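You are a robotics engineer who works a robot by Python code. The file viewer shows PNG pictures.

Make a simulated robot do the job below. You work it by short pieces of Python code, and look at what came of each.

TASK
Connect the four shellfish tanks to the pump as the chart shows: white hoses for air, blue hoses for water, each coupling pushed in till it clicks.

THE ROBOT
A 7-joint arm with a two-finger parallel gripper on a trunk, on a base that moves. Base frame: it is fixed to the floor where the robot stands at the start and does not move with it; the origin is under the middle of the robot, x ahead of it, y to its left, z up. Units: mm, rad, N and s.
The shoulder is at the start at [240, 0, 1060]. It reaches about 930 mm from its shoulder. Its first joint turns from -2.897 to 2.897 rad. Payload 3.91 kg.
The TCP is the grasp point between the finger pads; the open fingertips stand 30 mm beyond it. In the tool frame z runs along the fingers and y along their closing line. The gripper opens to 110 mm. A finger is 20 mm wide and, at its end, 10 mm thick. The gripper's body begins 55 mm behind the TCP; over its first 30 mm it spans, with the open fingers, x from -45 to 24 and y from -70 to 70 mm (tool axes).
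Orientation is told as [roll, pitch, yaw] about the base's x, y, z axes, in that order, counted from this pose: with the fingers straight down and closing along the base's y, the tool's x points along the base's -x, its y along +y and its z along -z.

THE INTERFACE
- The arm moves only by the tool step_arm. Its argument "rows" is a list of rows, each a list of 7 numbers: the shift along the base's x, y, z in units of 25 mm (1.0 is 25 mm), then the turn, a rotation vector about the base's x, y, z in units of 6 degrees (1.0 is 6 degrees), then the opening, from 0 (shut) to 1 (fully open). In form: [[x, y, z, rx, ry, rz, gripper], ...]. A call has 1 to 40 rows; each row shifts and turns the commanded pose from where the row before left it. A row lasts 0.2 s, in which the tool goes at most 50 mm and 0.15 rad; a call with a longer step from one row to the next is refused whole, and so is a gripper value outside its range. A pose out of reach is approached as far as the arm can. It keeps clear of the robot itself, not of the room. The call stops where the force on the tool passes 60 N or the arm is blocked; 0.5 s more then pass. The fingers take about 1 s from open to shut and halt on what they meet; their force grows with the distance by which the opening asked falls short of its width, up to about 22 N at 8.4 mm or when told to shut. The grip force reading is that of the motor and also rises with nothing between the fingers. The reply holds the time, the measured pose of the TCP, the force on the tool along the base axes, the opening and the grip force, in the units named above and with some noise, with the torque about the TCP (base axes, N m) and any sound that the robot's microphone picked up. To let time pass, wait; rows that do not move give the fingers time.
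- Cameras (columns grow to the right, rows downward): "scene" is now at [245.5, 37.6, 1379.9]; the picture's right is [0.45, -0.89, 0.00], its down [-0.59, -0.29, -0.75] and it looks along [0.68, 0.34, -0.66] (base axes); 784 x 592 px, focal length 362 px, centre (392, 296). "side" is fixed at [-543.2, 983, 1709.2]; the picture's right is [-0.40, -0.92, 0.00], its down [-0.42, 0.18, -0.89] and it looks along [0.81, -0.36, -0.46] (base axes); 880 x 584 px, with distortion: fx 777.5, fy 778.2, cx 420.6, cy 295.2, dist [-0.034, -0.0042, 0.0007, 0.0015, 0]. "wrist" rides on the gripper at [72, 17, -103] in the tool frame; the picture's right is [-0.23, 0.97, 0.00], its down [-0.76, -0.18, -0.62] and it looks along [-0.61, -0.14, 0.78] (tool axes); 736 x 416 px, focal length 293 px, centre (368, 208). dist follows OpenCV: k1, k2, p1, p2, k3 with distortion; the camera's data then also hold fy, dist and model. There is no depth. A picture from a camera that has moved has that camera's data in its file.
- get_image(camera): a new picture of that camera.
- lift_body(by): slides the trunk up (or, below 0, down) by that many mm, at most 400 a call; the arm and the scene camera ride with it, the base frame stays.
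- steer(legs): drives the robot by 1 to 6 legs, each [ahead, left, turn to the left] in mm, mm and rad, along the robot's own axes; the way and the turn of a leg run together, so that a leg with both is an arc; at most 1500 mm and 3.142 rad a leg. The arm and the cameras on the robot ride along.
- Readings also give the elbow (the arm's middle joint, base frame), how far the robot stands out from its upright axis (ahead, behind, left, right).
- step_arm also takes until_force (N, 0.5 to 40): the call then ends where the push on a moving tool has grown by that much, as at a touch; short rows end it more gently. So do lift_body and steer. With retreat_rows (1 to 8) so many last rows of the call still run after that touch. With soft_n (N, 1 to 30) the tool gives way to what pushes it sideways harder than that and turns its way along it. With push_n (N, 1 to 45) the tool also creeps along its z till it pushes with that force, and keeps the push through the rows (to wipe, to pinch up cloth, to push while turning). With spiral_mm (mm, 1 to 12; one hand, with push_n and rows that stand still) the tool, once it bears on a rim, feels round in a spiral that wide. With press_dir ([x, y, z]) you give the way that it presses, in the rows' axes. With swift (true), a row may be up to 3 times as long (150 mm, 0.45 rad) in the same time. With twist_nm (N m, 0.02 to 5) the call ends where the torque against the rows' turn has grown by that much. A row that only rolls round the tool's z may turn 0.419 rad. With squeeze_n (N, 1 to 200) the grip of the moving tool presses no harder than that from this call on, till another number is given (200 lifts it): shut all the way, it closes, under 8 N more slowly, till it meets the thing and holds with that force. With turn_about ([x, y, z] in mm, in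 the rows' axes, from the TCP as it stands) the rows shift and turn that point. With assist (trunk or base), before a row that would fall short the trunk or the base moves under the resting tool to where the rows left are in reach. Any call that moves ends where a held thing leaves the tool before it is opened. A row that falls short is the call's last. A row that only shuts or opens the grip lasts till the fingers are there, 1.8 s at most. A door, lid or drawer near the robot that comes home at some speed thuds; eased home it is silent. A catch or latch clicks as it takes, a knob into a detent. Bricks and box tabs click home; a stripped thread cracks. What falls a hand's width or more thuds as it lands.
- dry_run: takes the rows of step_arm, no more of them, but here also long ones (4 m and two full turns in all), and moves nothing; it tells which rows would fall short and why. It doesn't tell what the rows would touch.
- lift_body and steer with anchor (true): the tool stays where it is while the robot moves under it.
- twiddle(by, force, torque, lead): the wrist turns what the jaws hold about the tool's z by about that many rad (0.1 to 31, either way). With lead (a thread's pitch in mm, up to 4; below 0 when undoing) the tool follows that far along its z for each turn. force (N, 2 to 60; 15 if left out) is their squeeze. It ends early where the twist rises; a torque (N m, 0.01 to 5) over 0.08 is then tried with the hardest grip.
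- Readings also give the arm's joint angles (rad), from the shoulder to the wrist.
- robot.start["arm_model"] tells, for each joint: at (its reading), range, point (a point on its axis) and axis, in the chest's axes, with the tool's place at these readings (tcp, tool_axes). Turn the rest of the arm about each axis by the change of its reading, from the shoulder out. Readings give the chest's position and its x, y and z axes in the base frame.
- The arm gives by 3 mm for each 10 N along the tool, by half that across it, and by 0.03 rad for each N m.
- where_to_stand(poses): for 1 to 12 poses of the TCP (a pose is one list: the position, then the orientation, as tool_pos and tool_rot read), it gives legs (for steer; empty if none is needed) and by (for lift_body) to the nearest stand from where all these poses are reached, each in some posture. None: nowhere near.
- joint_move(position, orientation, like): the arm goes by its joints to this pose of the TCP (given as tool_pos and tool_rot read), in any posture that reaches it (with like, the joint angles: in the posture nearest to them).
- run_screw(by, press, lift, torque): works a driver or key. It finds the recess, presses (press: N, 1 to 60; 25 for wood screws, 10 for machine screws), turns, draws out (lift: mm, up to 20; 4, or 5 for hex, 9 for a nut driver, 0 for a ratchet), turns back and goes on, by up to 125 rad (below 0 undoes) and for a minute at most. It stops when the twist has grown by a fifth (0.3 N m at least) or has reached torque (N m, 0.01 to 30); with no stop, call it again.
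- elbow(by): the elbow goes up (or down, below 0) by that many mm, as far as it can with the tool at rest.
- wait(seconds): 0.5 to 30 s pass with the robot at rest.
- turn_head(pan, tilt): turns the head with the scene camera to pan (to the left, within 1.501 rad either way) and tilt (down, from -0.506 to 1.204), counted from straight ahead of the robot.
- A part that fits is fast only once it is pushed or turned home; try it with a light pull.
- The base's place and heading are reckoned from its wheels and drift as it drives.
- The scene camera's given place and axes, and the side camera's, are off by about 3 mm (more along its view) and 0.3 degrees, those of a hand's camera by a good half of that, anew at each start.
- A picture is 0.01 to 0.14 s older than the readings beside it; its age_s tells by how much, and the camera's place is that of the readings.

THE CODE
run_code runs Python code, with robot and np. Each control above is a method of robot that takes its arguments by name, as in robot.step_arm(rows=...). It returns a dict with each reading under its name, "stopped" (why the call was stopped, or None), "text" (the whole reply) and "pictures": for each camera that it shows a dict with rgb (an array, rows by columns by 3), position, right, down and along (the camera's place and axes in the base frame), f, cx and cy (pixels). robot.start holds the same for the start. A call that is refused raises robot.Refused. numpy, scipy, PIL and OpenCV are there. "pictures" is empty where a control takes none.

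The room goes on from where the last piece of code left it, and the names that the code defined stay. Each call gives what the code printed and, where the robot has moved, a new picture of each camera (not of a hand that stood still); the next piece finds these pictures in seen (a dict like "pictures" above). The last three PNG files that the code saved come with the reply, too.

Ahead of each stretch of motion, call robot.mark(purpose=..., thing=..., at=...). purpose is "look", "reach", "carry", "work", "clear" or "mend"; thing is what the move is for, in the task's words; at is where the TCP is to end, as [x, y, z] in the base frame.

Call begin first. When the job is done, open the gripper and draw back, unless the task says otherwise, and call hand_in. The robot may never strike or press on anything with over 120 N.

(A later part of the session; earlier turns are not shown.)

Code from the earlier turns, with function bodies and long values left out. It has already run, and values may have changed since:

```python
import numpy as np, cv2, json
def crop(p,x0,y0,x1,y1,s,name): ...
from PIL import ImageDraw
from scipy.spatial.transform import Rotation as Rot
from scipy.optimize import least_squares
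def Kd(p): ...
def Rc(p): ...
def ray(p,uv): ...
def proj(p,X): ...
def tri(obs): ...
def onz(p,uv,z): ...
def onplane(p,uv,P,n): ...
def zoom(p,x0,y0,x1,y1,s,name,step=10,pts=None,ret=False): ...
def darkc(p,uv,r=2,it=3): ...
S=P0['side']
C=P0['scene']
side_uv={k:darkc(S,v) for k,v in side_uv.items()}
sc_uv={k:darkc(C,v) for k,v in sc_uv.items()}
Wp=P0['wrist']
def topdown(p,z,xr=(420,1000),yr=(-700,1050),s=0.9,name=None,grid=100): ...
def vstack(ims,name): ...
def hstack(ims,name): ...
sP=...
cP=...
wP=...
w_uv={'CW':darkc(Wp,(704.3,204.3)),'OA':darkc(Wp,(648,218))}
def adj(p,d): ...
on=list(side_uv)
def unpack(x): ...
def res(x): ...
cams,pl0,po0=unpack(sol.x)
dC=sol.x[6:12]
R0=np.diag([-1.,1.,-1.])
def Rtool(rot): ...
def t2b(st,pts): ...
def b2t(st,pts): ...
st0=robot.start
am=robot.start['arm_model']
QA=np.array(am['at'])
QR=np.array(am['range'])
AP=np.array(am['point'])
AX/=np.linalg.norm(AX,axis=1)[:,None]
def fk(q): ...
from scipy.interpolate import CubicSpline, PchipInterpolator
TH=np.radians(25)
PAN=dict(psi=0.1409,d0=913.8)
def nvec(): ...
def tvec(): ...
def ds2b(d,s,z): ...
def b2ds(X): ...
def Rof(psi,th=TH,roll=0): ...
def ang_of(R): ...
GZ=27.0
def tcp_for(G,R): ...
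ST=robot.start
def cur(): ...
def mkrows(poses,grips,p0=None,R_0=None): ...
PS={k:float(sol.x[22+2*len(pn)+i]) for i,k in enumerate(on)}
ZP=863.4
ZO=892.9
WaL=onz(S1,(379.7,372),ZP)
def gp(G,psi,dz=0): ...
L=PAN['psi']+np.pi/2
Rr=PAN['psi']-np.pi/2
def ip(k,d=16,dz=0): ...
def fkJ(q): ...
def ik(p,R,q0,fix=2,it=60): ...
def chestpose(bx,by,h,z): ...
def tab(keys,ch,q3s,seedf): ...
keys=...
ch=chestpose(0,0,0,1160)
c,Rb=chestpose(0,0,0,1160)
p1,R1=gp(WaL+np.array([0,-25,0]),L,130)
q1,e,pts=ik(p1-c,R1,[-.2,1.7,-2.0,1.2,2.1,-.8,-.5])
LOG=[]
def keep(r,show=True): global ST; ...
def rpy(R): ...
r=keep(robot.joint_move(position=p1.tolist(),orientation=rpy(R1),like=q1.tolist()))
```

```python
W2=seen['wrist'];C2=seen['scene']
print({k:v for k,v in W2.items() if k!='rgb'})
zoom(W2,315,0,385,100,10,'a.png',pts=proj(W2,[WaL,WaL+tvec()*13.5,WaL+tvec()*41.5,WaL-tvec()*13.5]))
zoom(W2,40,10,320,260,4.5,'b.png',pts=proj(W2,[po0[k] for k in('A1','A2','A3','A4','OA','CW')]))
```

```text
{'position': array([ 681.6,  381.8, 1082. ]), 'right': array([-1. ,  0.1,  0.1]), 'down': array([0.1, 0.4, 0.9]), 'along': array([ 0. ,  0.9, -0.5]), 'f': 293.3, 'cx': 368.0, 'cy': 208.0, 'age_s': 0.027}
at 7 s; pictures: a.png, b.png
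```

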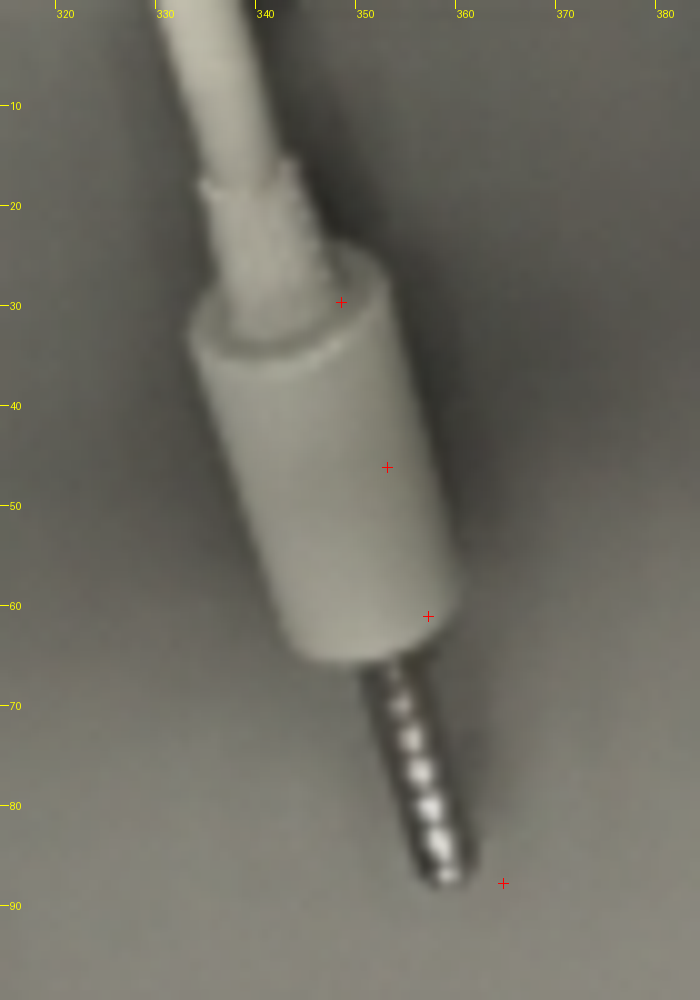

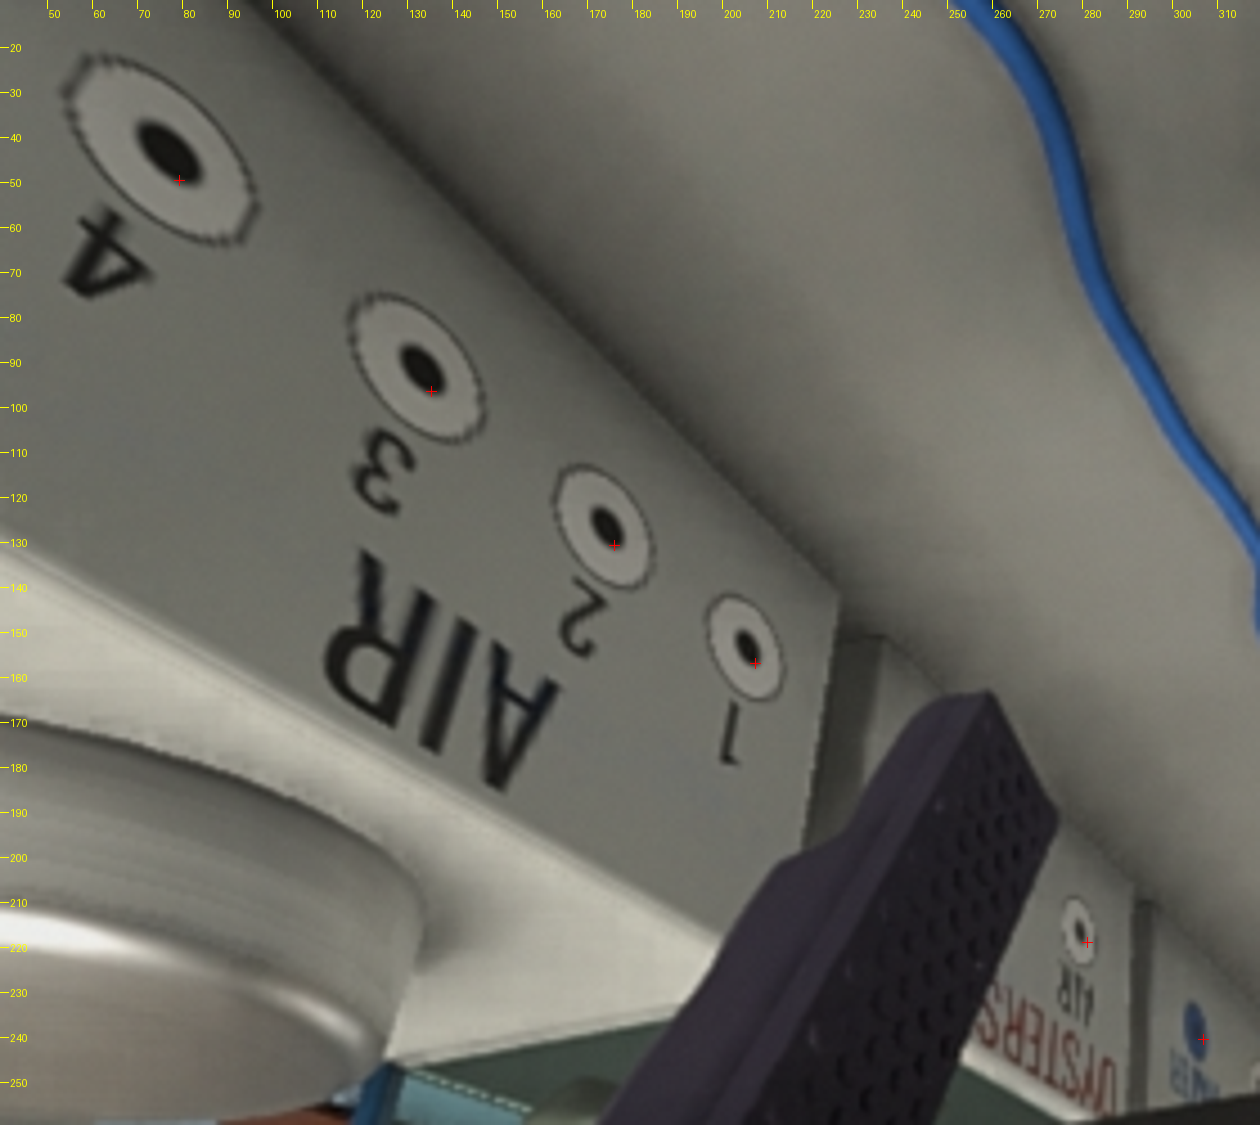

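```python
from scipy.ndimage import map_coordinates, gaussian_filter, label as cclabel
from scipy.optimize import minimize
def adjc(p,d):
    q=dict(p);Rm=Rc(p).T
    Rn=Rm@Rot.from_rotvec(d[3:]).as_matrix()
    q['position']=np.array(p['position'])+Rm@d[:3]
    q['right'],q['down'],q['along']=Rn.T
    return q
def holec(p,X,search=5.):
    # centre of the dark hole near 3D guess X, by rectifying onto the port face
    t=tvec();g=np.arange(-14,14.01,.25);A,B=np.meshgrid(g,g)
    pts=X+A.reshape(-1,1)*t+B.reshape(-1,1)*np.array([0,0,1.])
    uv=proj(p,pts);I=map_coordinates(p['rgb'].astype(float).max(2),[uv[:,1],uv[:,0]],order=1,mode='nearest').reshape(A.shape)
    best=None
    for a in np.arange(-search,search+.01,.5):
        for b in np.arange(-search,search+.01,.5):
            r=np.hypot(A-a,B-b);sc=np.median(I[(r>5.5)&(r<8)])-I[r<3].mean()
            if best is None or sc>best[0]:best=(sc,a,b)
    sc,a,b=best
    for _ in range(4):
        r=np.hypot(A-a,B-b);hi=np.median(I[(r>6)&(r<8.5)]);lo=I[r<2].mean()
        w=np.clip((hi-I)/(hi-lo)-.2,0,.7)*(r<6.5);a=(w*A).sum()/w.sum();b=(w*B).sum()/w.sum()
    Xn=X+a*t+b*np.array([0,0,1.]);rad=np.sqrt((((hi-I)/(hi-lo)>.5)&(r<6.5)).sum()*.0625/np.pi)
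    return proj(p,Xn),Xn,sc,rad
FR=[('side',S),('scene',C),('wrist',Wp),('wrist',W2),('scene',C2)]
OBS=[]
for fi,(a,b) in enumerate(zip((sP,cP,wP),(side_uv,sc_uv,w_uv))):
    for k,v in a.items():OBS.append((fi,k,np.array(v,float),.6))
    for k,v in b.items():OBS.append((fi,k,np.array(v,float),.3))
for k in('A1','A2','A3','A4','OA'):
    uv,Xn,sc,rad=holec(W2,po0[k],7);print(k,uv,b2ds(Xn),round(sc),round(rad,2));OBS.append((3,k,uv,.3))
for k in('CA','OA','A1','W1','W2','W3','W4','KA'):
    uv=darkc(C2,proj(adj(C2,dC),po0[k]));print(k,uv,proj(adj(C2,dC),po0[k]));OBS.append((4,k,uv,.3))
OBS+=[(3,'WaL',np.array([347.2,45.5]),.7),(0,'WaL',np.array([379,371.3]),.6),(3,'B4L',np.array([421.5,170.]),.8),(3,'B1L',np.array([356,211.5]),.8),(3,'WbL',np.array([440.5,196.5]),.8),(3,'WcL',np.array([459.5,207.5]),.8)]
CAL={}
def BA(verbose=True,use=None):
    global ZP,ZO
    obs=[o for o in OBS if use is None or use(o)]
    pls=sorted({o[1] for o in obs if o[1] not in on});nf=len(FR)
    def un(x):
        cal={'side':x[0:6],'scene':x[6:12],'wrist':x[12:18]};zp,zo,psi,d0=x[18:22];i=22
        n=np.array([np.cos(psi),np.sin(psi),0]);t=np.array([-np.sin(psi),np.cos(psi),0]);P={}
        for k in on: P[k]=n*(d0+x[i+1])+t*x[i]+np.array([0,0,zo+x[i+2]]);i+=3
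        for k in pls: P[k]=np.r_[x[i:i+2],zp];i+=2
        return cal,P,x[i:].reshape(-1,6)
    byf=[[o for o in obs if o[0]==f] for f in range(nf)]
    def rs(x):
        cal,P,fe=un(x);r=[]
        for f,(ty,p) in enumerate(FR):
            if not byf[f]:continue
            q=adjc(p,cal[ty]+fe[f])
            r+=list(((np.atleast_2d(proj(q,[P[o[1]] for o in byf[f]]))-np.array([o[2] for o in byf[f]]))/np.array([[o[3]] for o in byf[f]])).ravel())
        for ty,a,b in(('side',3,.005),('scene',3,.005),('wrist',1.8,.003)): r+=list(cal[ty][:3]/a)+list(cal[ty][3:]/b)
        r+=list((fe/np.array([.3]*3+[.001]*3)).ravel())
        pp=x[22:22+48].reshape(16,3);r+=list(pp[:,1]/.3)+list(pp[:,2]/.2)
        return np.array(r)
    first={k:[o for o in obs if o[1]==k][0] for k in pls}
    x0=np.r_[np.zeros(18),ZP,ZO,PAN['psi'],PAN['d0'],np.ravel([[PS[k],0,0] for k in on]),np.ravel([onz(FR[first[k][0]][1],first[k][2],ZP)[:2] for k in pls]),np.zeros(6*nf)]
    s=least_squares(rs,x0,x_scale='jac',loss='soft_l1',f_scale=2);cal,P,fe=un(s.x)
    cov=np.linalg.inv(s.jac.T@s.jac);sd=np.sqrt(np.diag(cov))
    CAL.update(cal);ZP,ZO=s.x[18:20];PAN.update(psi=s.x[20],d0=s.x[21])
    for k in on:PS[k]=float(b2ds(P[k])[1])
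    if verbose:
        print('rms',np.sqrt((s.fun**2).mean()).round(2),'zp,zo,psi,d0',np.round(s.x[18:22],4).tolist(),np.round(sd[18:22],4).tolist())
        print('wrist cal',np.round(cal['wrist'],4).tolist(),np.round(sd[12:18],4).tolist())
        print({k:round(v,1) for k,v in PS.items()})
    return P
P=BA()
def cam(p,ty='wrist'): return adjc(p,CAL[ty])
print(P['WaL'],b2ds(P['WaL']))
```

```text
A1 [205.8 153.5] [ -0.1 477.4 890.7] 102 3.67
A2 [174.6 126.7] [ -0.1 438.9 890.4] 104 3.76
A3 [133.6  91.7] [ -0.1 400.3 890.3] 101 3.84
A4 [77.3 43.6] [ -0.  361.7 890.1] 103 3.92
OA [279.6 216.6] [ -0.1 628.5 891.3] 69 3.59
CA [204.8 249.8] [204.5 250. ]
OA [252.9 260.2] [253.  260.3]
A1 [300.1 268.4] [301.5 270.7]
W1 [361.7 283.2] [361.6 283.5]
W2 [375.8 286.1] [375.6 286.5]
W3 [390.  290.3] [390.1 289.6]
W4 [404.7 293.1] [404.8 292.7]
KA [437.  299.6] [437.2 299.6]
rms 0.67 zp,zo,psi,d0 [860.3113, 889.5116, 0.1418, 914.8219] [1.8762, 1.9697, 0.0026, 1.7255]
wrist cal [1.2781, 0.9146, 0.6496, 0.0014, 0.0019, -0.0031] [1.1514, 1.4795, 1.2139, 0.0018, 0.0021, 0.0019]
{'CA': 797.9, 'CW': 728.0, 'OA': 633.3, 'OW': 563.4, 'A1': 480.2, 'A2': 441.1, 'A3': 402.1, 'A4': 363.1, 'W1': 304.3, 'W2': 265.4, 'W3': 226.1, 'W4': 187.1, 'KA': 104.1, 'KW': 34.1, 'MA': -60.6, 'MW': -130.8}
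[686.3 531.4 860.3] [160.3 429.1 860.3]
at 7 s; pictures: none, as the robot has not moved
```

```python
DIM=dict(R=8.0,L=27.0,r=3.0,l=28.0)
def plug_pts(p,G,a,D=None,parts=('side','front','pin','tip')):
    # silhouette points with outward 3D offsets
    D=D or DIM;o=np.array(p['position']);G=np.array(G,float)
    v=(o-G)-((o-G)@a)*a;dist=np.linalg.norm(v);v/=dist;w=np.cross(a,v)
    out=[];tag=[]
    def sil(rad,ts,name):
        c=rad/dist;s=np.sqrt(1-c*c)
        for sg in(-1,1):
            nrm=c*v+sg*s*w
            for t in ts: out.append((G+a*t+rad*nrm,nrm));tag.append(name+str(sg))
    if 'side' in parts: sil(D['R'],np.linspace(-D['L']/2+2,D['L']/2-2,12),'side')
    if 'pin' in parts: sil(D['r'],np.linspace(D['L']/2+9,D['L']/2+D['l']-3,10),'pin')
    behind=(o-G)@a<D['L']/2
    if 'front' in parts:
        for ph in np.linspace(-1.0,1.0,9):
            nrm=(np.cos(ph)*v*(1 if behind else -1)+np.sin(ph)*w)
            out.append((G+a*D['L']/2+(D['R']-.3)*nrm,nrm*.7+a*.7));tag.append('front')
    if 'tip' in parts:
        for ph in np.linspace(-.7,.7,3):
            nrm=(np.cos(ph)*v*(1 if behind else -1)+np.sin(ph)*w)
            out.append((G+a*(D['L']/2+D['l'])+(D['r']-1.2)*nrm,nrm*.7+a*.7));tag.append('tip')
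    X=np.array([q[0] for q in out]);N=np.array([q[1] for q in out])
    uv=proj(p,X);nn=proj(p,X+N*.5)-uv
    tag=np.array(tag)
    ta=proj(p,X+a*.5)-uv;ta/=np.linalg.norm(ta,axis=1)[:,None]
    m=np.array([t[:3] in('sid','pin') for t in tag]);nn[m]-=(nn[m]*ta[m]).sum(1)[:,None]*ta[m]
    nn/=np.linalg.norm(nn,axis=1)[:,None]
    return uv,nn,tag
def chans(p,col):
    I=p['rgb'].astype(float);g=gaussian_filter(I.mean(2),.5)
    if col=='b': b=gaussian_filter((I[...,2]-I[...,0])/(I.sum(2)/3+30)*100,.5)
    else: b=np.log(g+10)*100
    return b,np.log(g+10)*100
def samp(I,uv): return map_coordinates(I,[uv[:,1],uv[:,0]],order=1,mode='nearest')
def plug_score(p,ch,G,a,D=None,e=1.0,parts=('side','front','pin','tip')):
    uv,nn,tag=plug_pts(p,G,a,D,parts);mb=np.array([t[:3] in('sid','fro') for t in tag])
    db=samp(ch[0],uv[mb]-nn[mb]*e)-samp(ch[0],uv[mb]+nn[mb]*e)
    dp=samp(ch[1],uv[~mb]+nn[~mb]*e)-samp(ch[1],uv[~mb]-nn[~mb]*e) if (~mb).any() else np.zeros(1)
    return (np.tanh(db/40).sum()+np.tanh(dp/40).sum()*.8)/len(tag)
def hd(psi,pit=0): return np.array([np.cos(psi)*np.cos(pit),np.sin(psi)*np.cos(pit),np.sin(pit)])
def fit_plug(p,G0,psi0,col,z=None,rng=6,drng=.15,name=None,s=9):
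    z=ZP if z is None else z;ch=chans(p,col);a0=hd(psi0);b0=np.cross([0,0,1.],a0);G0=np.array([G0[0],G0[1],z])
    f=lambda x,e=1.0:-plug_score(p,ch,G0+a0*x[0]+b0*x[1],hd(psi0+x[2]/30),e=e)
    cs=[(f((u,v,w*30),2.0),(u,v,w*30)) for u in np.arange(-rng,rng+.1,3) for v in np.arange(-rng,rng+.1,1.5) for w in np.arange(-drng,drng+.001,.075)]
    cs.sort(key=lambda t:t[0]);best=None
    for _,x in cs[:4]:
        x=np.array(x,float);r=minimize(f,x,method='Nelder-Mead',options=dict(initial_simplex=np.vstack([x,x+np.eye(3)]),xatol=.03,fatol=1e-4))
        if best is None or r.fun<best.fun:best=r
    x=best.x;G=G0+a0*x[0]+b0*x[1];psi=psi0+x[2]/30
    if name: show_plug(p,G,hd(psi),name,s)
    return G,psi,-best.fun
def show_plug(p,G,a,name,s=9,pad=25,extra=None,ret=False):
    uv,nn,tag=plug_pts(p,G,a);lo=np.maximum((uv.min(0)-pad).astype(int),0);hi=(uv.max(0)+pad).astype(int)
    im=zoom(p,lo[0],lo[1],hi[0],hi[1],s,None,ret=True,pts=extra);d=ImageDraw.Draw(im)
    for u,v in uv:
        X=(u-lo[0]+.5)*s;Y=(v-lo[1]+.5)*s;d.ellipse([X-1.5,Y-1.5,X+1.5,Y+1.5],fill=(255,0,0))
    if ret:return im
    im.save(name)
G,psi,sc=fit_plug(cam(W2),P['WaL'],L,'w',name='a.png');print(G,np.degrees(psi),sc)
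def ease(n):
    t=np.linspace(0,1,n+1)[1:];return t*t*(3-2*t)*.75+t*.25
def path(wps,g1=None,g0=None,vmax=34,wmax=.135,nmin=3,gspan=(0,1),start=None):
    """wps: list of (G, psi[, th, roll]) for the grasp point; one flowing spline from the present pose"""
    p0,R_0=start or cur();a0=ang_of(R_0);K=[np.r_[p0+R_0@np.array([0,0,GZ]),a0]]
    for w in wps:
        psi=w[1];psi=K[-1][3]+(psi-K[-1][3]+np.pi)%(2*np.pi)-np.pi
        K.append(np.r_[w[0],psi,w[2] if len(w)>2 else TH,w[3] if len(w)>3 else 0])
    K=np.array(K);dl=np.maximum(np.linalg.norm(np.diff(K[:,:3],axis=0),axis=1)/vmax,np.linalg.norm(np.diff(K[:,3:],axis=0),axis=1)/wmax)
    dl=np.maximum(dl,1e-3);u=np.r_[0,np.cumsum(dl)];sp=PchipInterpolator(u/u[-1],K)
    if g0 is None:g0=GR[0]
    if g1 is None:g1=g0
    for n in range(max(nmin,int(u[-1])),60):
        Q=sp(ease(n));poses=[(tcp_for(q[:3],Rof(*q[3:])),Rof(*q[3:])) for q in Q]
        tt=np.clip((np.arange(1,n+1)/n-gspan[0])/(gspan[1]-gspan[0]),0,1)
        rows=mkrows(poses,g0+(g1-g0)*tt,p0,R_0);A=np.array(rows)
        if np.linalg.norm(A[:,:3],axis=1).max()*25<=min(vmax*1.3,49) and np.linalg.norm(A[:,3:6],axis=1).max()*np.radians(6)<=.148:break
    return rows
GR=[1.0]
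def run(rows,show=True,**kw):
    r=keep(robot.step_arm(rows=rows,**kw),show);GR[0]=rows[-1][6];return r
def pic(ty='wrist'):
    r=robot.get_image(camera=ty);return r['pictures'][ty]
UP=np.array([0,0,1.])
BACK=2.5
tg=G-hd(psi)*BACK+UP*40
robot.mark(purpose='reach',thing='white hose coupling',at=tcp_for(G-hd(psi)*BACK,Rof(psi)).tolist())
rows=path([(tg,psi)],g1=34/110,vmax=20);print(len(rows))
r=run(rows);print(r['pictures'].keys(), 'want',tcp_for(tg,Rof(psi)))
```

```text
[686.2 530.8 860.3] 98.1097216362026 0.5711652830699723
6
t 8.7 stop None pos [689.4, 517.0, 924.6] ang [98.3, 25.0, 0.0] F [0.4, 0.1, -0.8] w 34.2 gf 0.0 q [-0.2, 1.74, -1.98, 1.2, 2.11, -0.87, -0.51] elbow [585.6, 102.4, 1209.4]
dict_keys([]) want [688.2 517.  924.8]
at 9 s; pictures: scene, wrist, side, a.png
```

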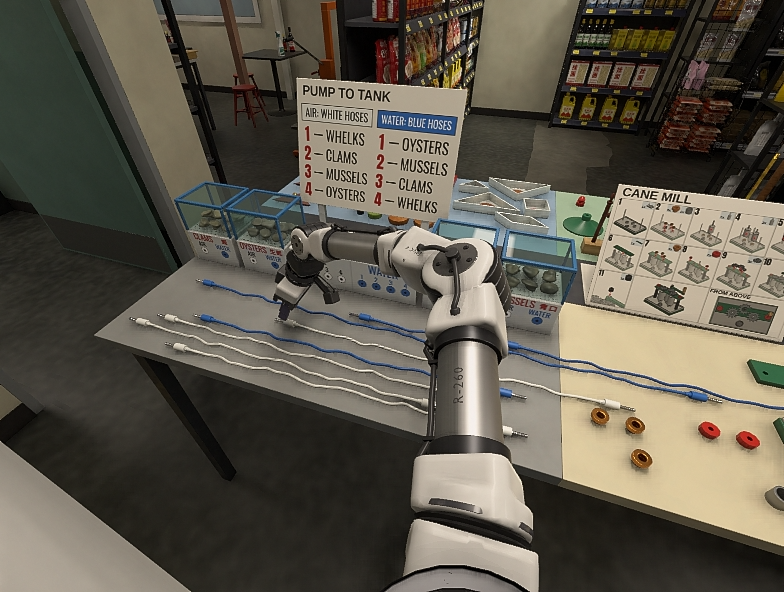

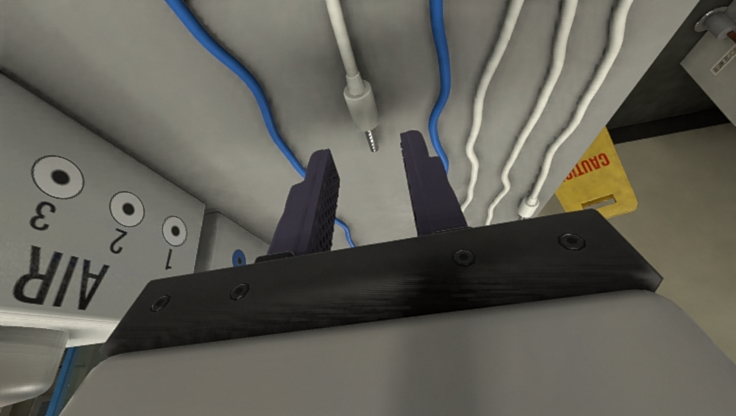

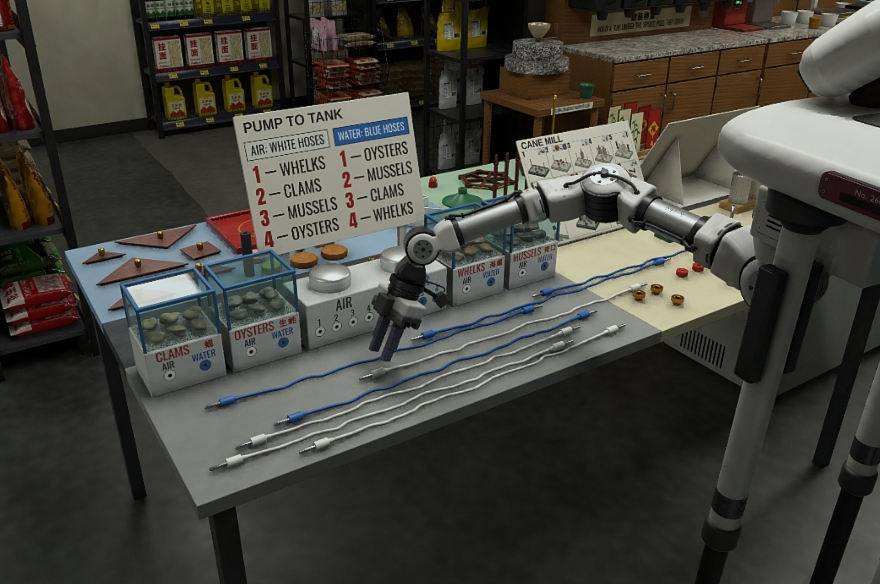

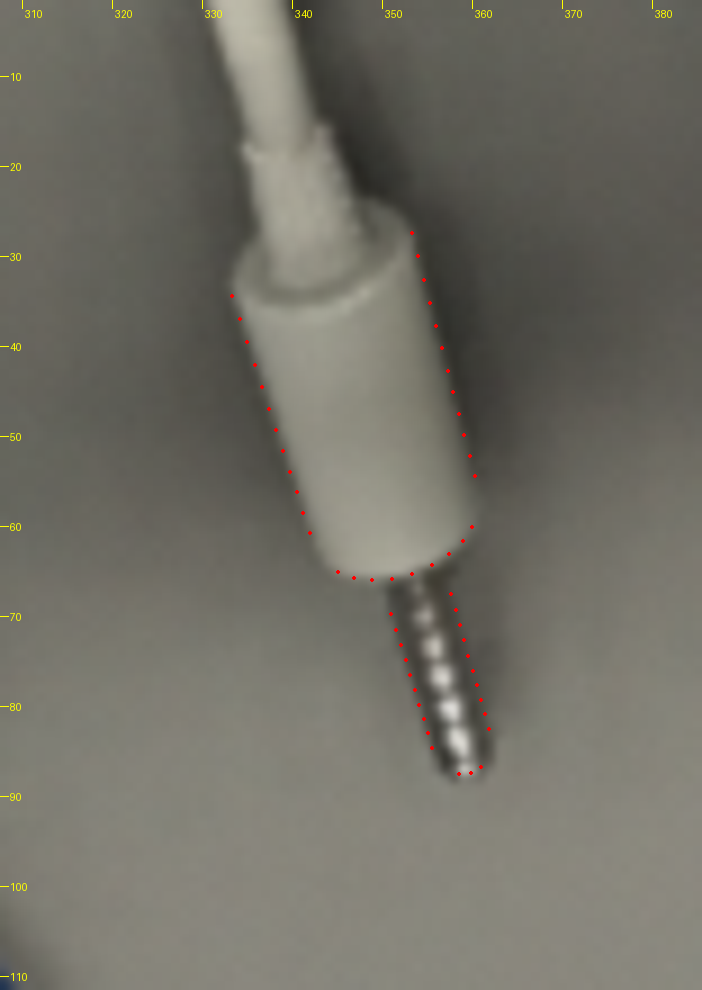

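```python
W3=seen['wrist'];ST3=ST;ST2=LOG[1]
FR.append(('wrist',W3));fi=len(FR)-1
for k in('A1','A2','A3'):
    uv,Xn,sc,rad=holec(cam(W3),P[k],5);print(k,uv,b2ds(Xn),round(sc),round(rad,2));OBS.append((fi,k,uv,.3))
OBS[:]=[o for o in OBS if not(o[0]==4 and o[1] in('A1','W3')) and not (o[0]==3 and o[1]=='WaL')]
G3,psi3,sc=fit_plug(cam(W3),G,psi,'w');print(G3,np.degrees(psi3),sc)
vs=[(cam(W2),chans(W2,'w')),(cam(W3),chans(W3,'w'))]
def f(x):
    D=dict(R=x[4],L=27,r=x[5],l=x[6]);return -sum(plug_score(p,ch,x[:3],hd(x[3]/30),D) for p,ch in vs)
x=np.r_[G3,psi3*30,8,3,28];r=minimize(f,x,method='Nelder-Mead',options=dict(initial_simplex=np.vstack([x,x+np.eye(7)*.7]),xatol=.02,fatol=1e-5,maxfev=2500));print(np.round(r.x,2).tolist(),r.fun)
DIM.update(R=r.x[4],r=r.x[5],l=r.x[6]);Gj=r.x[:3]
OBS+=[(3,'WaL',proj(cam(W2),Gj),.3),(fi,'WaL',proj(cam(W3),Gj),.3)]
hw=ST['gripper_width']/2
fp=t2b(ST,[[sx*10,sy*hw,30] for sx in(-1,1) for sy in(-1,1)])
a=show_plug(cam(W3),Gj,hd(r.x[3]/30),None,ret=True);a.save('a.png')
zoom(W3,295,115,445,200,9,'b.png',pts=proj(cam(W3),fp))
P=BA()
```

```text
A1 [175.1 230.5] [ -0.1 481.8 888.4] 118 3.93
A2 [128.1 208.6] [ -0.  442.5 888.4] 118 3.99
A3 [ 60.2 176.9] [  0.  403.1 888.4] 117 4.01
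[685.  530.1 860.3] 98.30370630010968 0.44304630981470944
[685.48, 533.03, 857.73, 51.37, 7.78, 3.48, 29.05] -0.8505582528969546
rms 0.44 zp,zo,psi,d0 [859.3084, 888.7043, 0.1427, 915.657] [1.7218, 1.7782, 0.0025, 1.5875]
wrist cal [0.9412, 0.677, 0.2204, 0.0015, 0.0018, -0.0032] [1.1024, 1.451, 1.2025, 0.0016, 0.002, 0.0018]
{'CA': 798.0, 'CW': 727.9, 'OA': 633.1, 'OW': 563.0, 'A1': 479.6, 'A2': 440.5, 'A3': 401.3, 'A4': 362.2, 'W1': 303.6, 'W2': 264.6, 'W3': 225.2, 'W4': 186.3, 'KA': 103.0, 'KW': 32.8, 'MA': -62.1, 'MW': -132.4}
at 9 s; pictures: a.png, b.png
```

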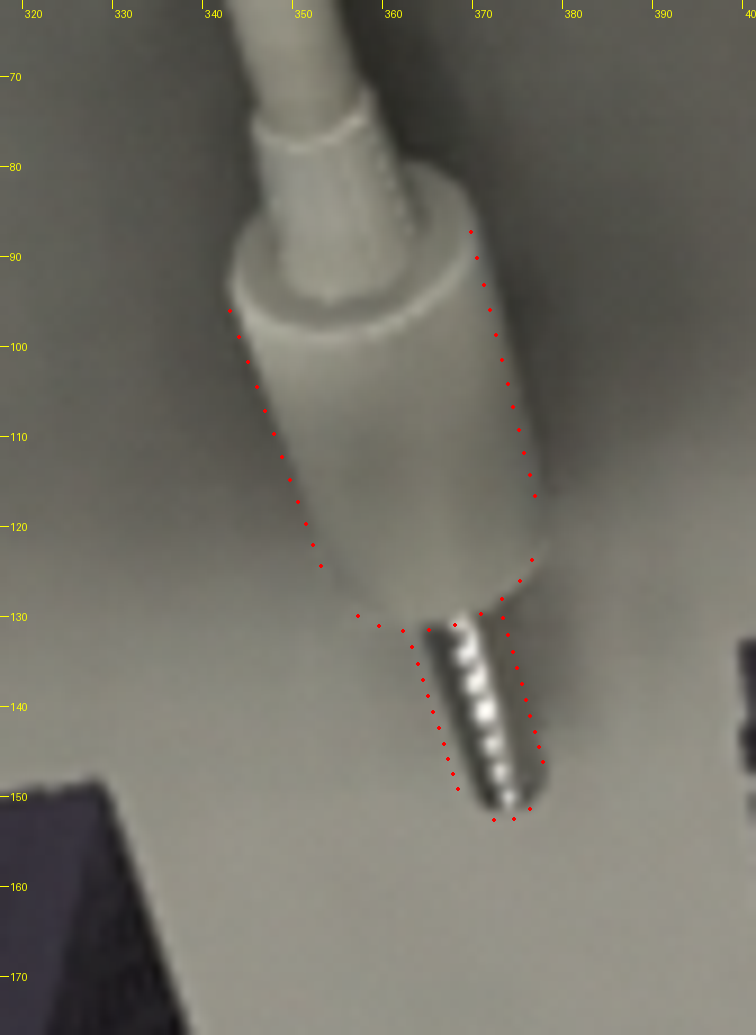

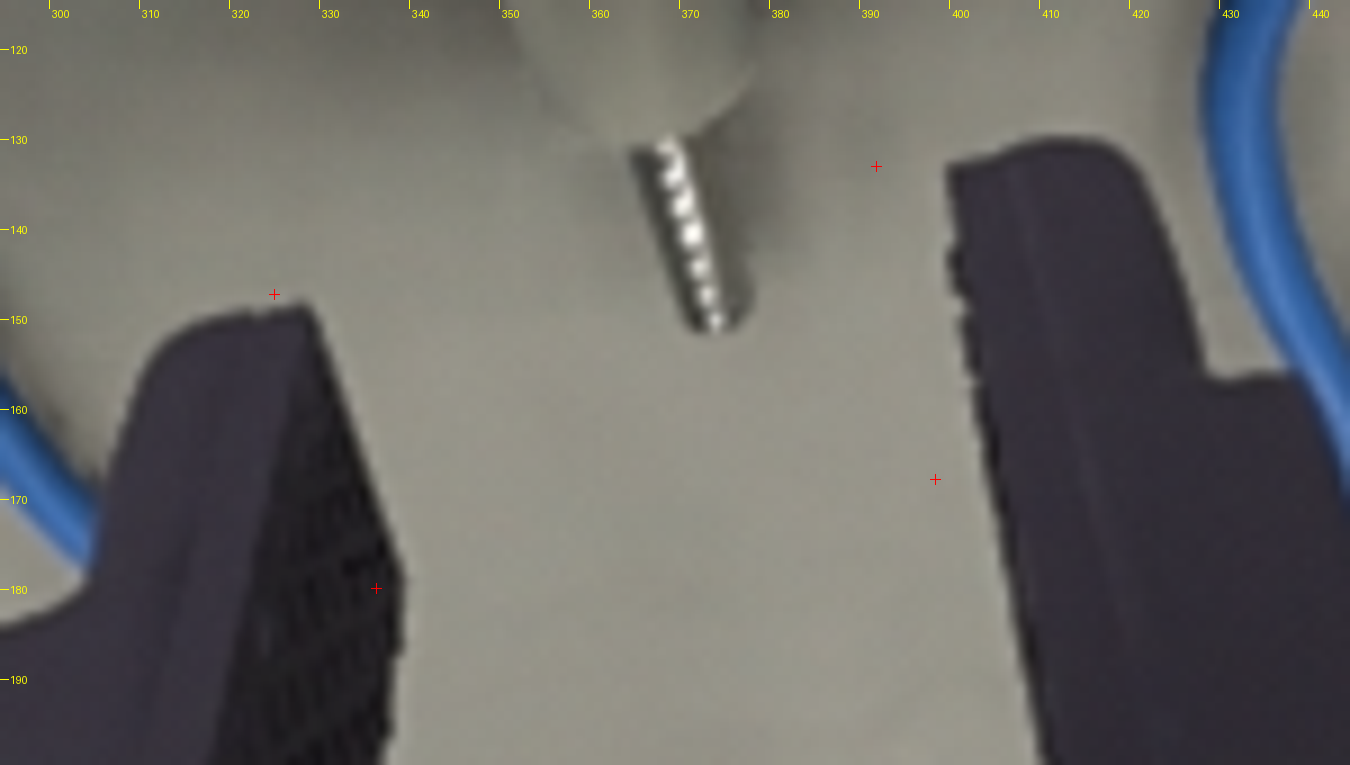

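```python
r=robot.get_image(camera='wrist');keep(r);W4=r['pictures']['wrist']
hw=ST['gripper_width']/2
fp=t2b(ST,[[sx*10,sy*hw,30] for sx in(-1,1) for sy in(-1,1)])
zoom(W4,295,115,445,200,9,'a.png',pts=proj(W4,fp))
fp2=t2b(ST2,[[sx*10,sy*55,30] for sx in(-1,1) for sy in(-1,1)])
hstack([zoom(W2,230,140,300,215,9,None,pts=proj(W2,fp2),ret=True),zoom(W2,460,100,530,175,9,None,pts=proj(W2,fp2),ret=True)],'b.png')
for st,p in((st0,Wp),(ST2,W2),(ST3,W3),(ST,W4)):
    print(b2t(st,p['position']),np.round(Rc(p)@Rtool(st['tool_rot']),4).tolist())
```

```text
Traceback (most recent call last):
  File "code16", line 2, in <module>
    r=robot.get_image(camera='wrist');keep(r);W4=r['pictures']['wrist']
                                      ~~~~^^^
  File "code11", line 7, in keep
    print('t',r['t'],'stop',r['stopped'],'pos',r['tool_pos'],'ang',np.round(np.degrees(ang_of(Rtool(r['tool_rot']))),1).tolist(),'F',r['ft_force'],'w',r['gripper_width'],'gf',r['grasp_force'],'q',np.round(r['joint angles'],2).tolist(),'elbow',r['elbow'])
              ~^^^^^
KeyError: 't'
at 9 s; pictures: none, as the robot has not moved
```

```python
print(r.keys(),r['text']);LOG.pop();ST=ST3
W4=pic()
hw=ST['gripper_width']/2
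fp=t2b(ST,[[sx*10,sy*hw,30] for sx in(-1,1) for sy in(-1,1)])
zoom(W4,295,115,445,200,9,'a.png',pts=proj(W4,fp))
fp2=t2b(ST2,[[sx*10,sy*55,30] for sx in(-1,1) for sy in(-1,1)])
hstack([zoom(W2,230,140,300,215,9,None,pts=proj(W2,fp2),ret=True),zoom(W2,460,100,530,175,9,None,pts=proj(W2,fp2),ret=True)],'b.png')
for st,p in((st0,Wp),(ST2,W2),(ST3,W3),(ST,W4)):
    print(p['position'],b2t(st,p['position']),np.round(Rc(p)@Rtool(st['tool_rot']),4).tolist())
```

```text
dict_keys(['stopped', 'text', 'taken', 'pictures']) taken
[ 319.1  294.4 1335.3] [[  74.5   15.8 -104.4]] [[-0.2258, 0.9741, -0.0023], [-0.7609, -0.178, -0.6241], [-0.6083, -0.1392, 0.7814]]
[ 681.6  381.8 1082. ] [[  72.9   17.7 -104.7]] [[-0.2271, 0.9739, 0.0009], [-0.7605, -0.1767, -0.6249], [-0.6085, -0.1427, 0.7806]]
[687.4 405.4 988.8] [[  72.7   18.  -104.7]] [[-0.2256, 0.9742, -0.0012], [-0.7622, -0.1773, -0.6227], [-0.6068, -0.1396, 0.7826]]
[687.4 405.4 988.8] [[  72.7   18.  -104.7]] [[-0.2256, 0.9742, -0.0012], [-0.7622, -0.1773, -0.6227], [-0.6068, -0.1396, 0.7826]]
at 9 s; pictures: a.png, b.png
```

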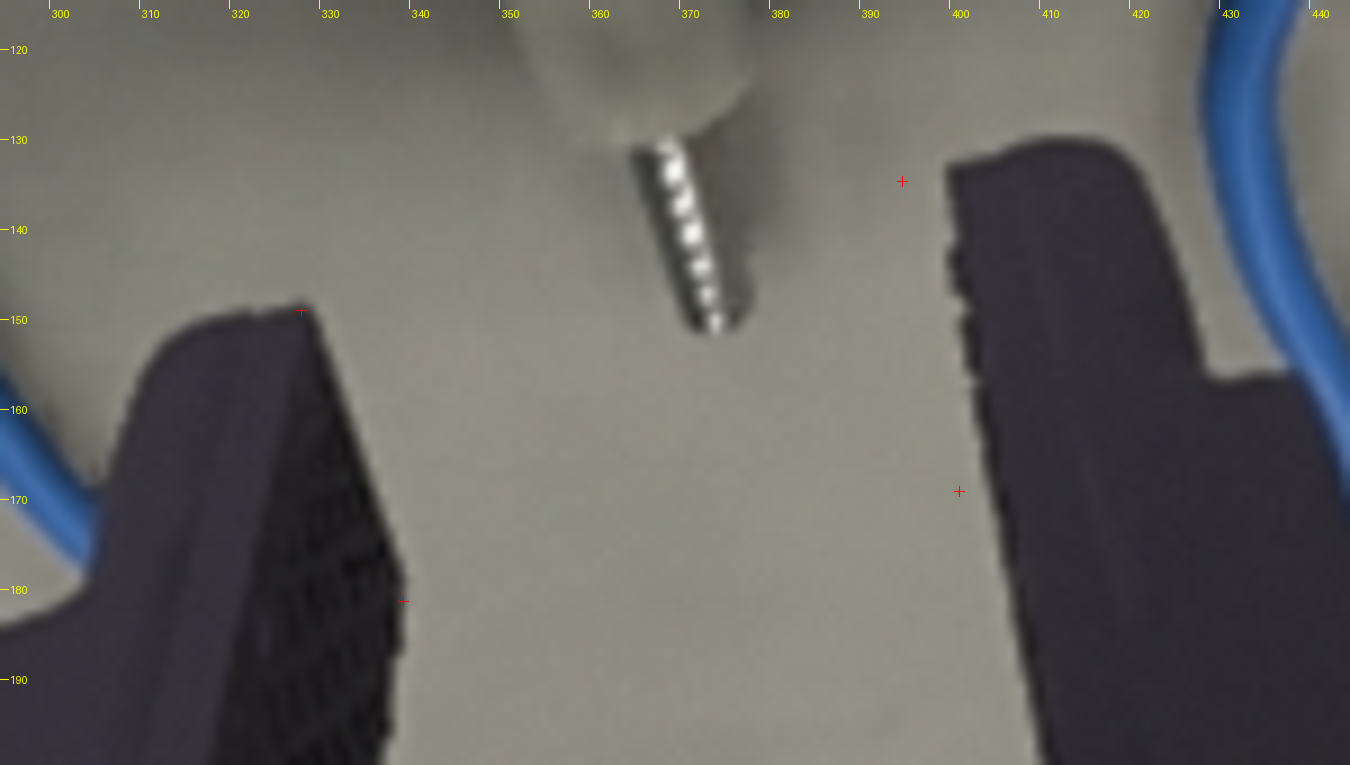

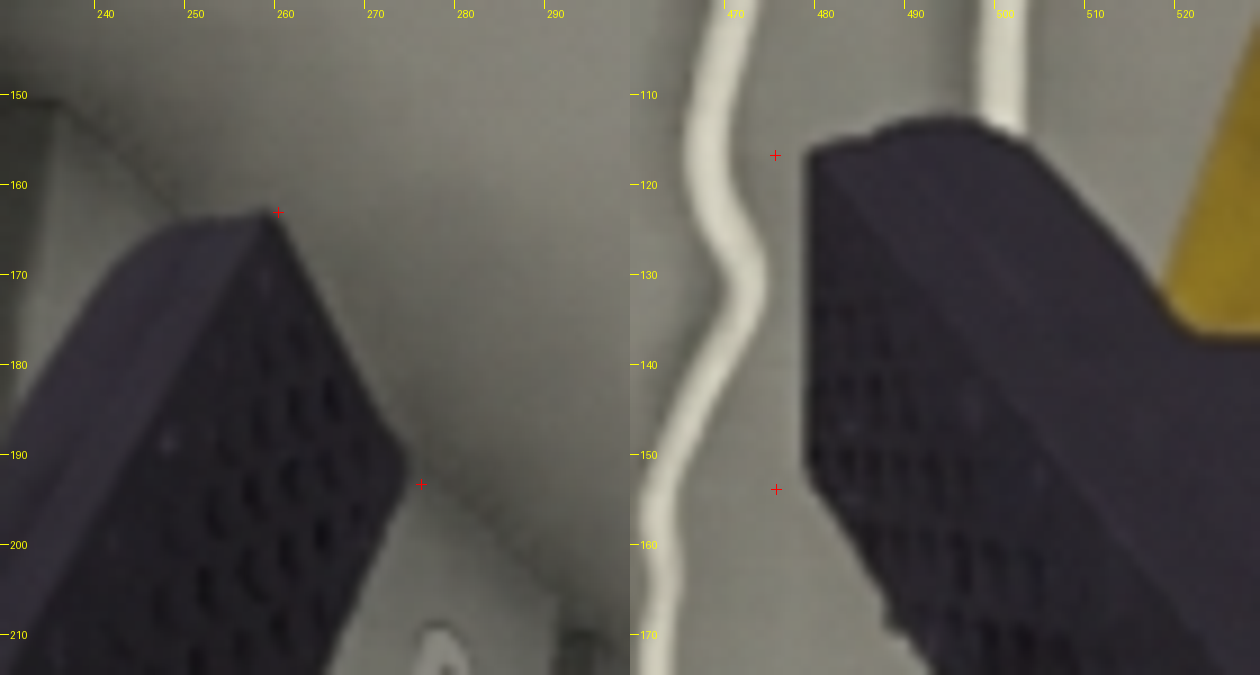

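```python
MR=np.mean([Rc(p)@Rtool(st['tool_rot']) for st,p in((st0,Wp),(ST2,W2),(ST3,W3))],0);u_,s_,v_=np.linalg.svd(MR);MR=u_@v_
MT=np.array([72.9,16.8,-104.5])
FOBS=[(55,[(259.7,163),(274.7,191),(479,116.5),(479,151.7)]),(17.1,[(329,148),(339.3,178.5),(399.7,132.7),None])]
def fit_mount():
    global MT
    def rs(x):
        p=dict(position=x[:3],right=MR[0],down=MR[1],along=MR[2],f=293.3,cx=368.,cy=208.);p=cam(p);r=[]
        for hw,uvs in FOBS:
            h=hw+x[3];X=[[x[4],-h,30],[-x[4],-h,30],[x[4],h,30],[-x[4],h,30]]
            for Xi,uv in zip(X,uvs):
                if uv:r+=list((proj(p,Xi)-uv)/.7)
        return np.r_[r,(x[:3]-[72.9,16.8,-104.5])/1.,(x[3]-.7)/1,(x[4]-10)/1]
    s=least_squares(rs,np.r_[MT,.7,9.5]);MT=s.x[:3];print('mount',np.round(s.x,2).tolist(),np.round(s.fun[:14]*.7,1))
fit_mount()
def toolof(p):
    R=Rc(p).T@MR;u_,s_,v_=np.linalg.svd(R);R=u_@v_
    return np.array(p['position'])-R@MT,R
WC=[W4]
def cur(): return toolof(WC[0])
def gcur(): p,R=cur();return p+R@np.array([0,0,GZ])
def run(rows,show=True,**kw):
    r=keep(robot.step_arm(rows=rows,**kw),show);GR[0]=rows[-1][6];WC[0]=pic()
    if show:p,R=cur();print('   cam-tool',p,'G',gcur(),'ds',b2ds(gcur()),np.round(np.degrees(ang_of(R)),2).tolist())
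    return r
print(cur()[0],ST['tool_pos'])
DIM.update(R=7.9,r=3.15,l=28.3)
ZP=858.3
G,psi,sc=fit_plug(cam(W4),Gj,psi3,'w',rng=3,name='a.png');print(G,np.degrees(psi),sc)
low=lambda R,p:min((p+R@np.array([x,0,30]))[2] for x in(-10,10))
tg=G-hd(psi)*BACK
print('lowest at target',low(Rof(psi),tcp_for(tg,Rof(psi))))
```

```text
mount [72.86, 15.74, -104.81, 0.96, 9.4] [ 0.  -0.3 -0.   0.3  0.1 -0.3 -0.1 -0.3 -0.1  0.1  0.1  0.2 -0.2  0.4]
[687.  516.7 924.4] [689.4, 517.0, 924.6]
[685.3 531.5 858.3] 98.4322564312654 0.4576685262948517
lowest at target 851.354894021483
at 9 s; pictures: a.png
```

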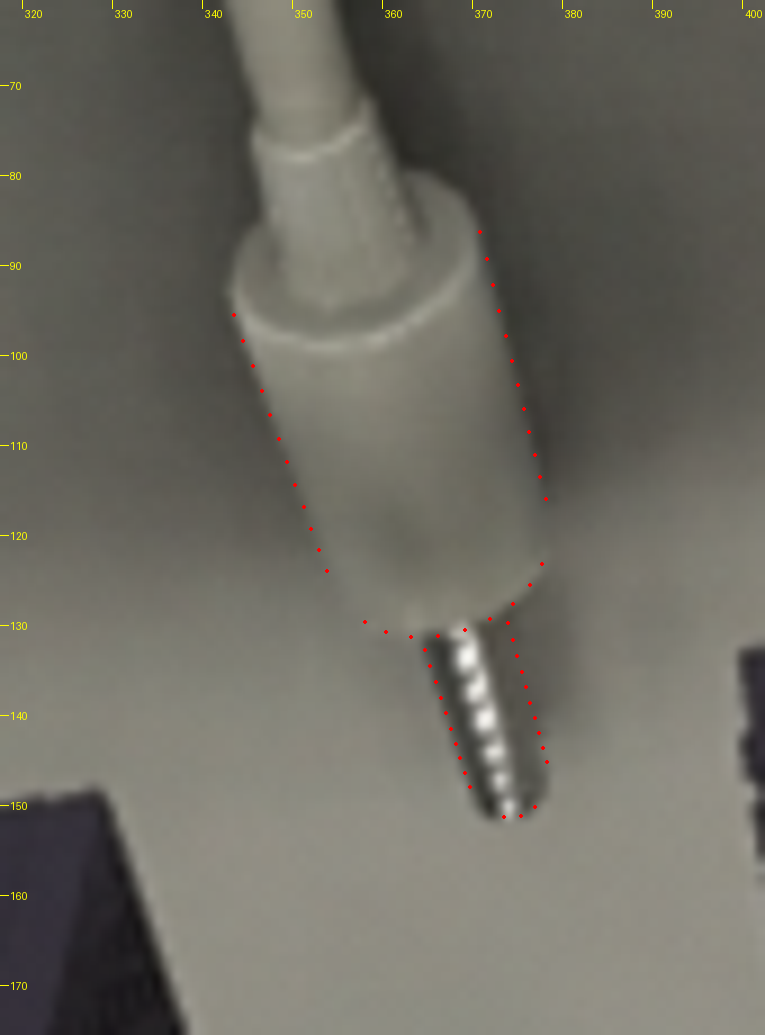

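```python
def line(targets,g,psi=None,th=TH,roll=0):
    R=cur()[1] if psi is None else Rof(psi,th,roll)
    return mkrows([(tcp_for(t,R),R) for t in targets],[g]*len(targets) if np.isscalar(g) else g)
rows=line([tg+UP*h for h in(33,25,17,10,6,3,1,-1,-2.5)],34/110,psi)
r=run(rows,until_force=3);print(r['text'])
print('lowest',low(cur()[1],cur()[0]))
zoom(WC[0],295,115,445,230,8,'a.png')
```

```text
t 11.3 stop None pos [689.5, 517.8, 881.0] ang [98.4, 25.2, -0.1] F [-0.7, -0.4, 0.5] w 34.4 gf 0.2 q [-0.22, 1.68, -2.02, 1.17, 2.1, -0.82, -0.52] elbow [583.1, 113.5, 1184.6]
   cam-tool [687.7 517.9 881.1] G [686.1 529.3 856.7] ds [161.2 426.3 856.7] [98.28, 25.14, -0.13]
t: 11.3
tool_pos: [689.5, 517.8, 881.0]
tool_rot: [-0.001, -0.439, 1.717]
ft_force: [-0.7, -0.4, 0.5]
wrist_torque: [-0.02, 0.02, 0.03]
gripper_width: 34.4
grasp_force: 0.2
joint angles: [-0.223, 1.684, -2.018, 1.171, 2.096, -0.815, -0.525]
elbow: [583.1, 113.5, 1184.6]
joints allow a turn about the tool's z of: [3.84, -2.443]
trunk travel left (down, up): [-675.0, 7.0]
robot x, y, heading: [-0.2, -5.8, -0.005]
stands out: [754.0, 340.0, 543.0, 340.0]
chest position: [138.6, 0.3, 1157.5]
chest axes: [[1.0, 0.0, 0.0001], [0.0, 1.0, 0.0001], [-0.0001, -0.0001, 1.0]]
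head pan, tilt: [0.463, 0.716]
lowest 849.6960504508812
at 11 s; pictures: scene, wrist, side, a.png
```

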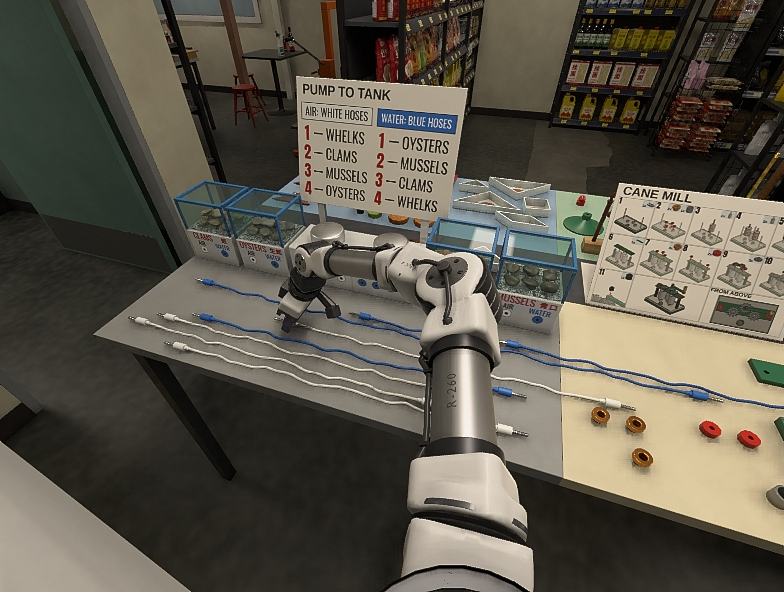

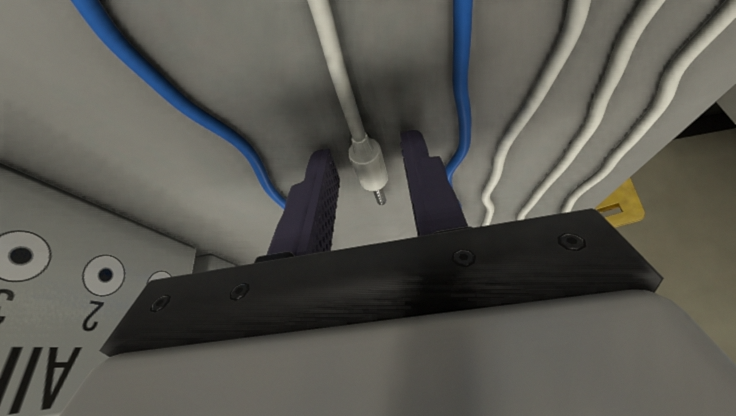

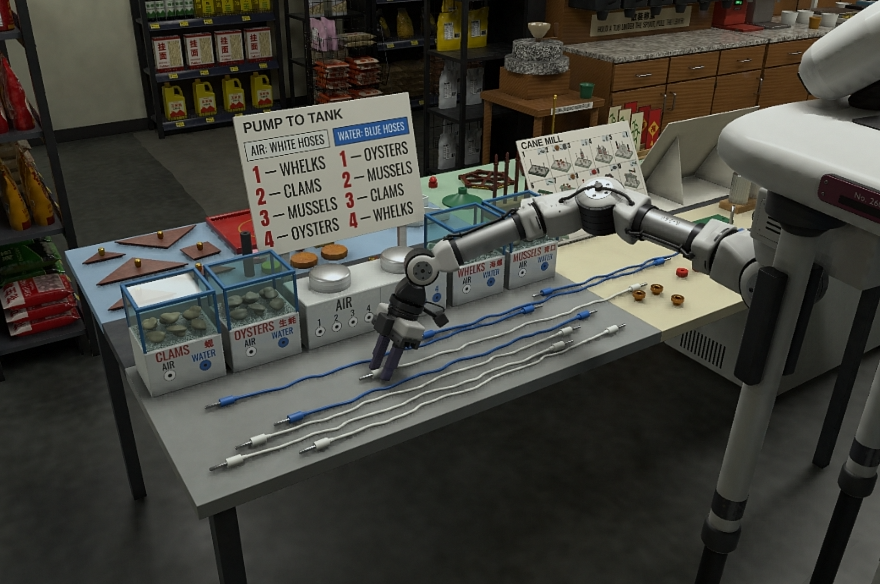

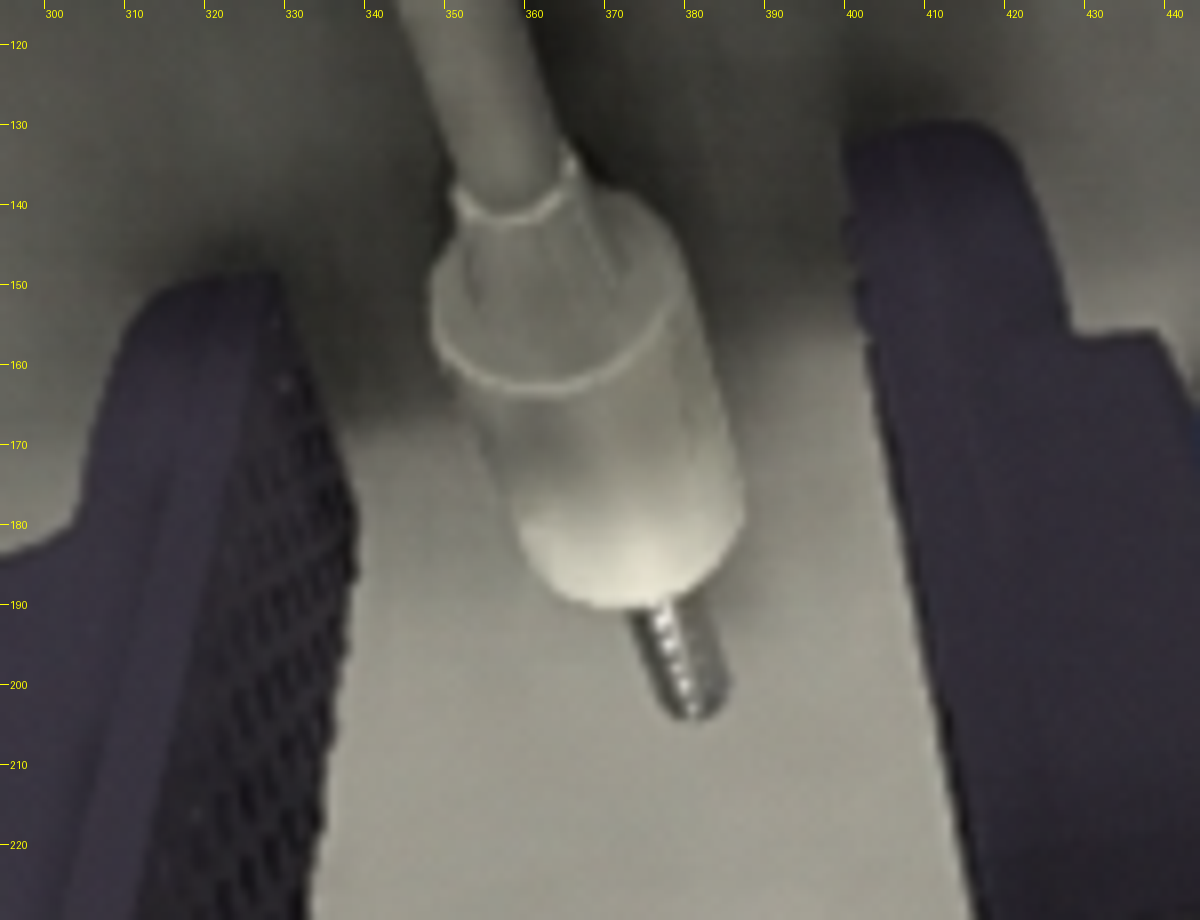

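```python
W5=WC[0];FR.append(('wrist',W5));fi=len(FR)-1
for k in('A2','A3'):
    uv,Xn,sc,rad=holec(cam(W5),P[k],4);print(k,uv,b2ds(Xn),round(sc),round(rad,2));OBS.append((fi,k,uv,.3))
vs=[(cam(w),chans(w,'w')) for w in(W2,W3,W5)]
def f(x):
    D=dict(R=x[4],L=27,r=x[5],l=x[6]);return -sum(plug_score(p,ch,x[:3],hd(x[3]/30),D) for p,ch in vs)
x=np.r_[G,psi*30,7.9,3.15,28.3];r=minimize(f,x,method='Nelder-Mead',options=dict(initial_simplex=np.vstack([x,x+np.eye(7)*.5]),xatol=.02,fatol=1e-5,maxfev=2500));print(np.round(r.x,2).tolist(),r.fun)
G5,psi5,sc=fit_plug(cam(W5),G,psi,'w',rng=3,name='a.png');print(G5,np.degrees(psi5),sc)
robot.mark(purpose='reach',thing='white hose coupling',at=cur()[0].tolist())
r=run([[0,0,0.04,0,0,0,0.2],[0,0,0,0,0,0,0]])
zoom(WC[0],295,115,445,230,8,'b.png')
```

```text
A2 [105.2 274.6] [  0.  440.3 889.5] 124 4.0
A3 [ 20.7 255.3] [ -0.  401.1 889.5] 125 4.04
[685.79, 532.57, 857.52, 51.23, 7.82, 3.2, 29.99] -1.2935950985662201
[685.8 531.5 858.3] 97.92767091073804 0.43897960864855073
t 12.1 stop None pos [689.5, 518.4, 882.0] ang [98.4, 25.2, 0.1] F [0.1, 0.2, 0.3] w 14.4 gf 22.2 q [-0.22, 1.69, -2.02, 1.17, 2.09, -0.82, -0.52] elbow [582.8, 111.3, 1184.2]
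   cam-tool [687.2 517.3 881.3] G [685.6 528.6 856.8] ds [161.9 425.7 856.8] [98.26, 25.12, -0.07]
at 12 s; pictures: scene, wrist, side, a.png, b.png
```

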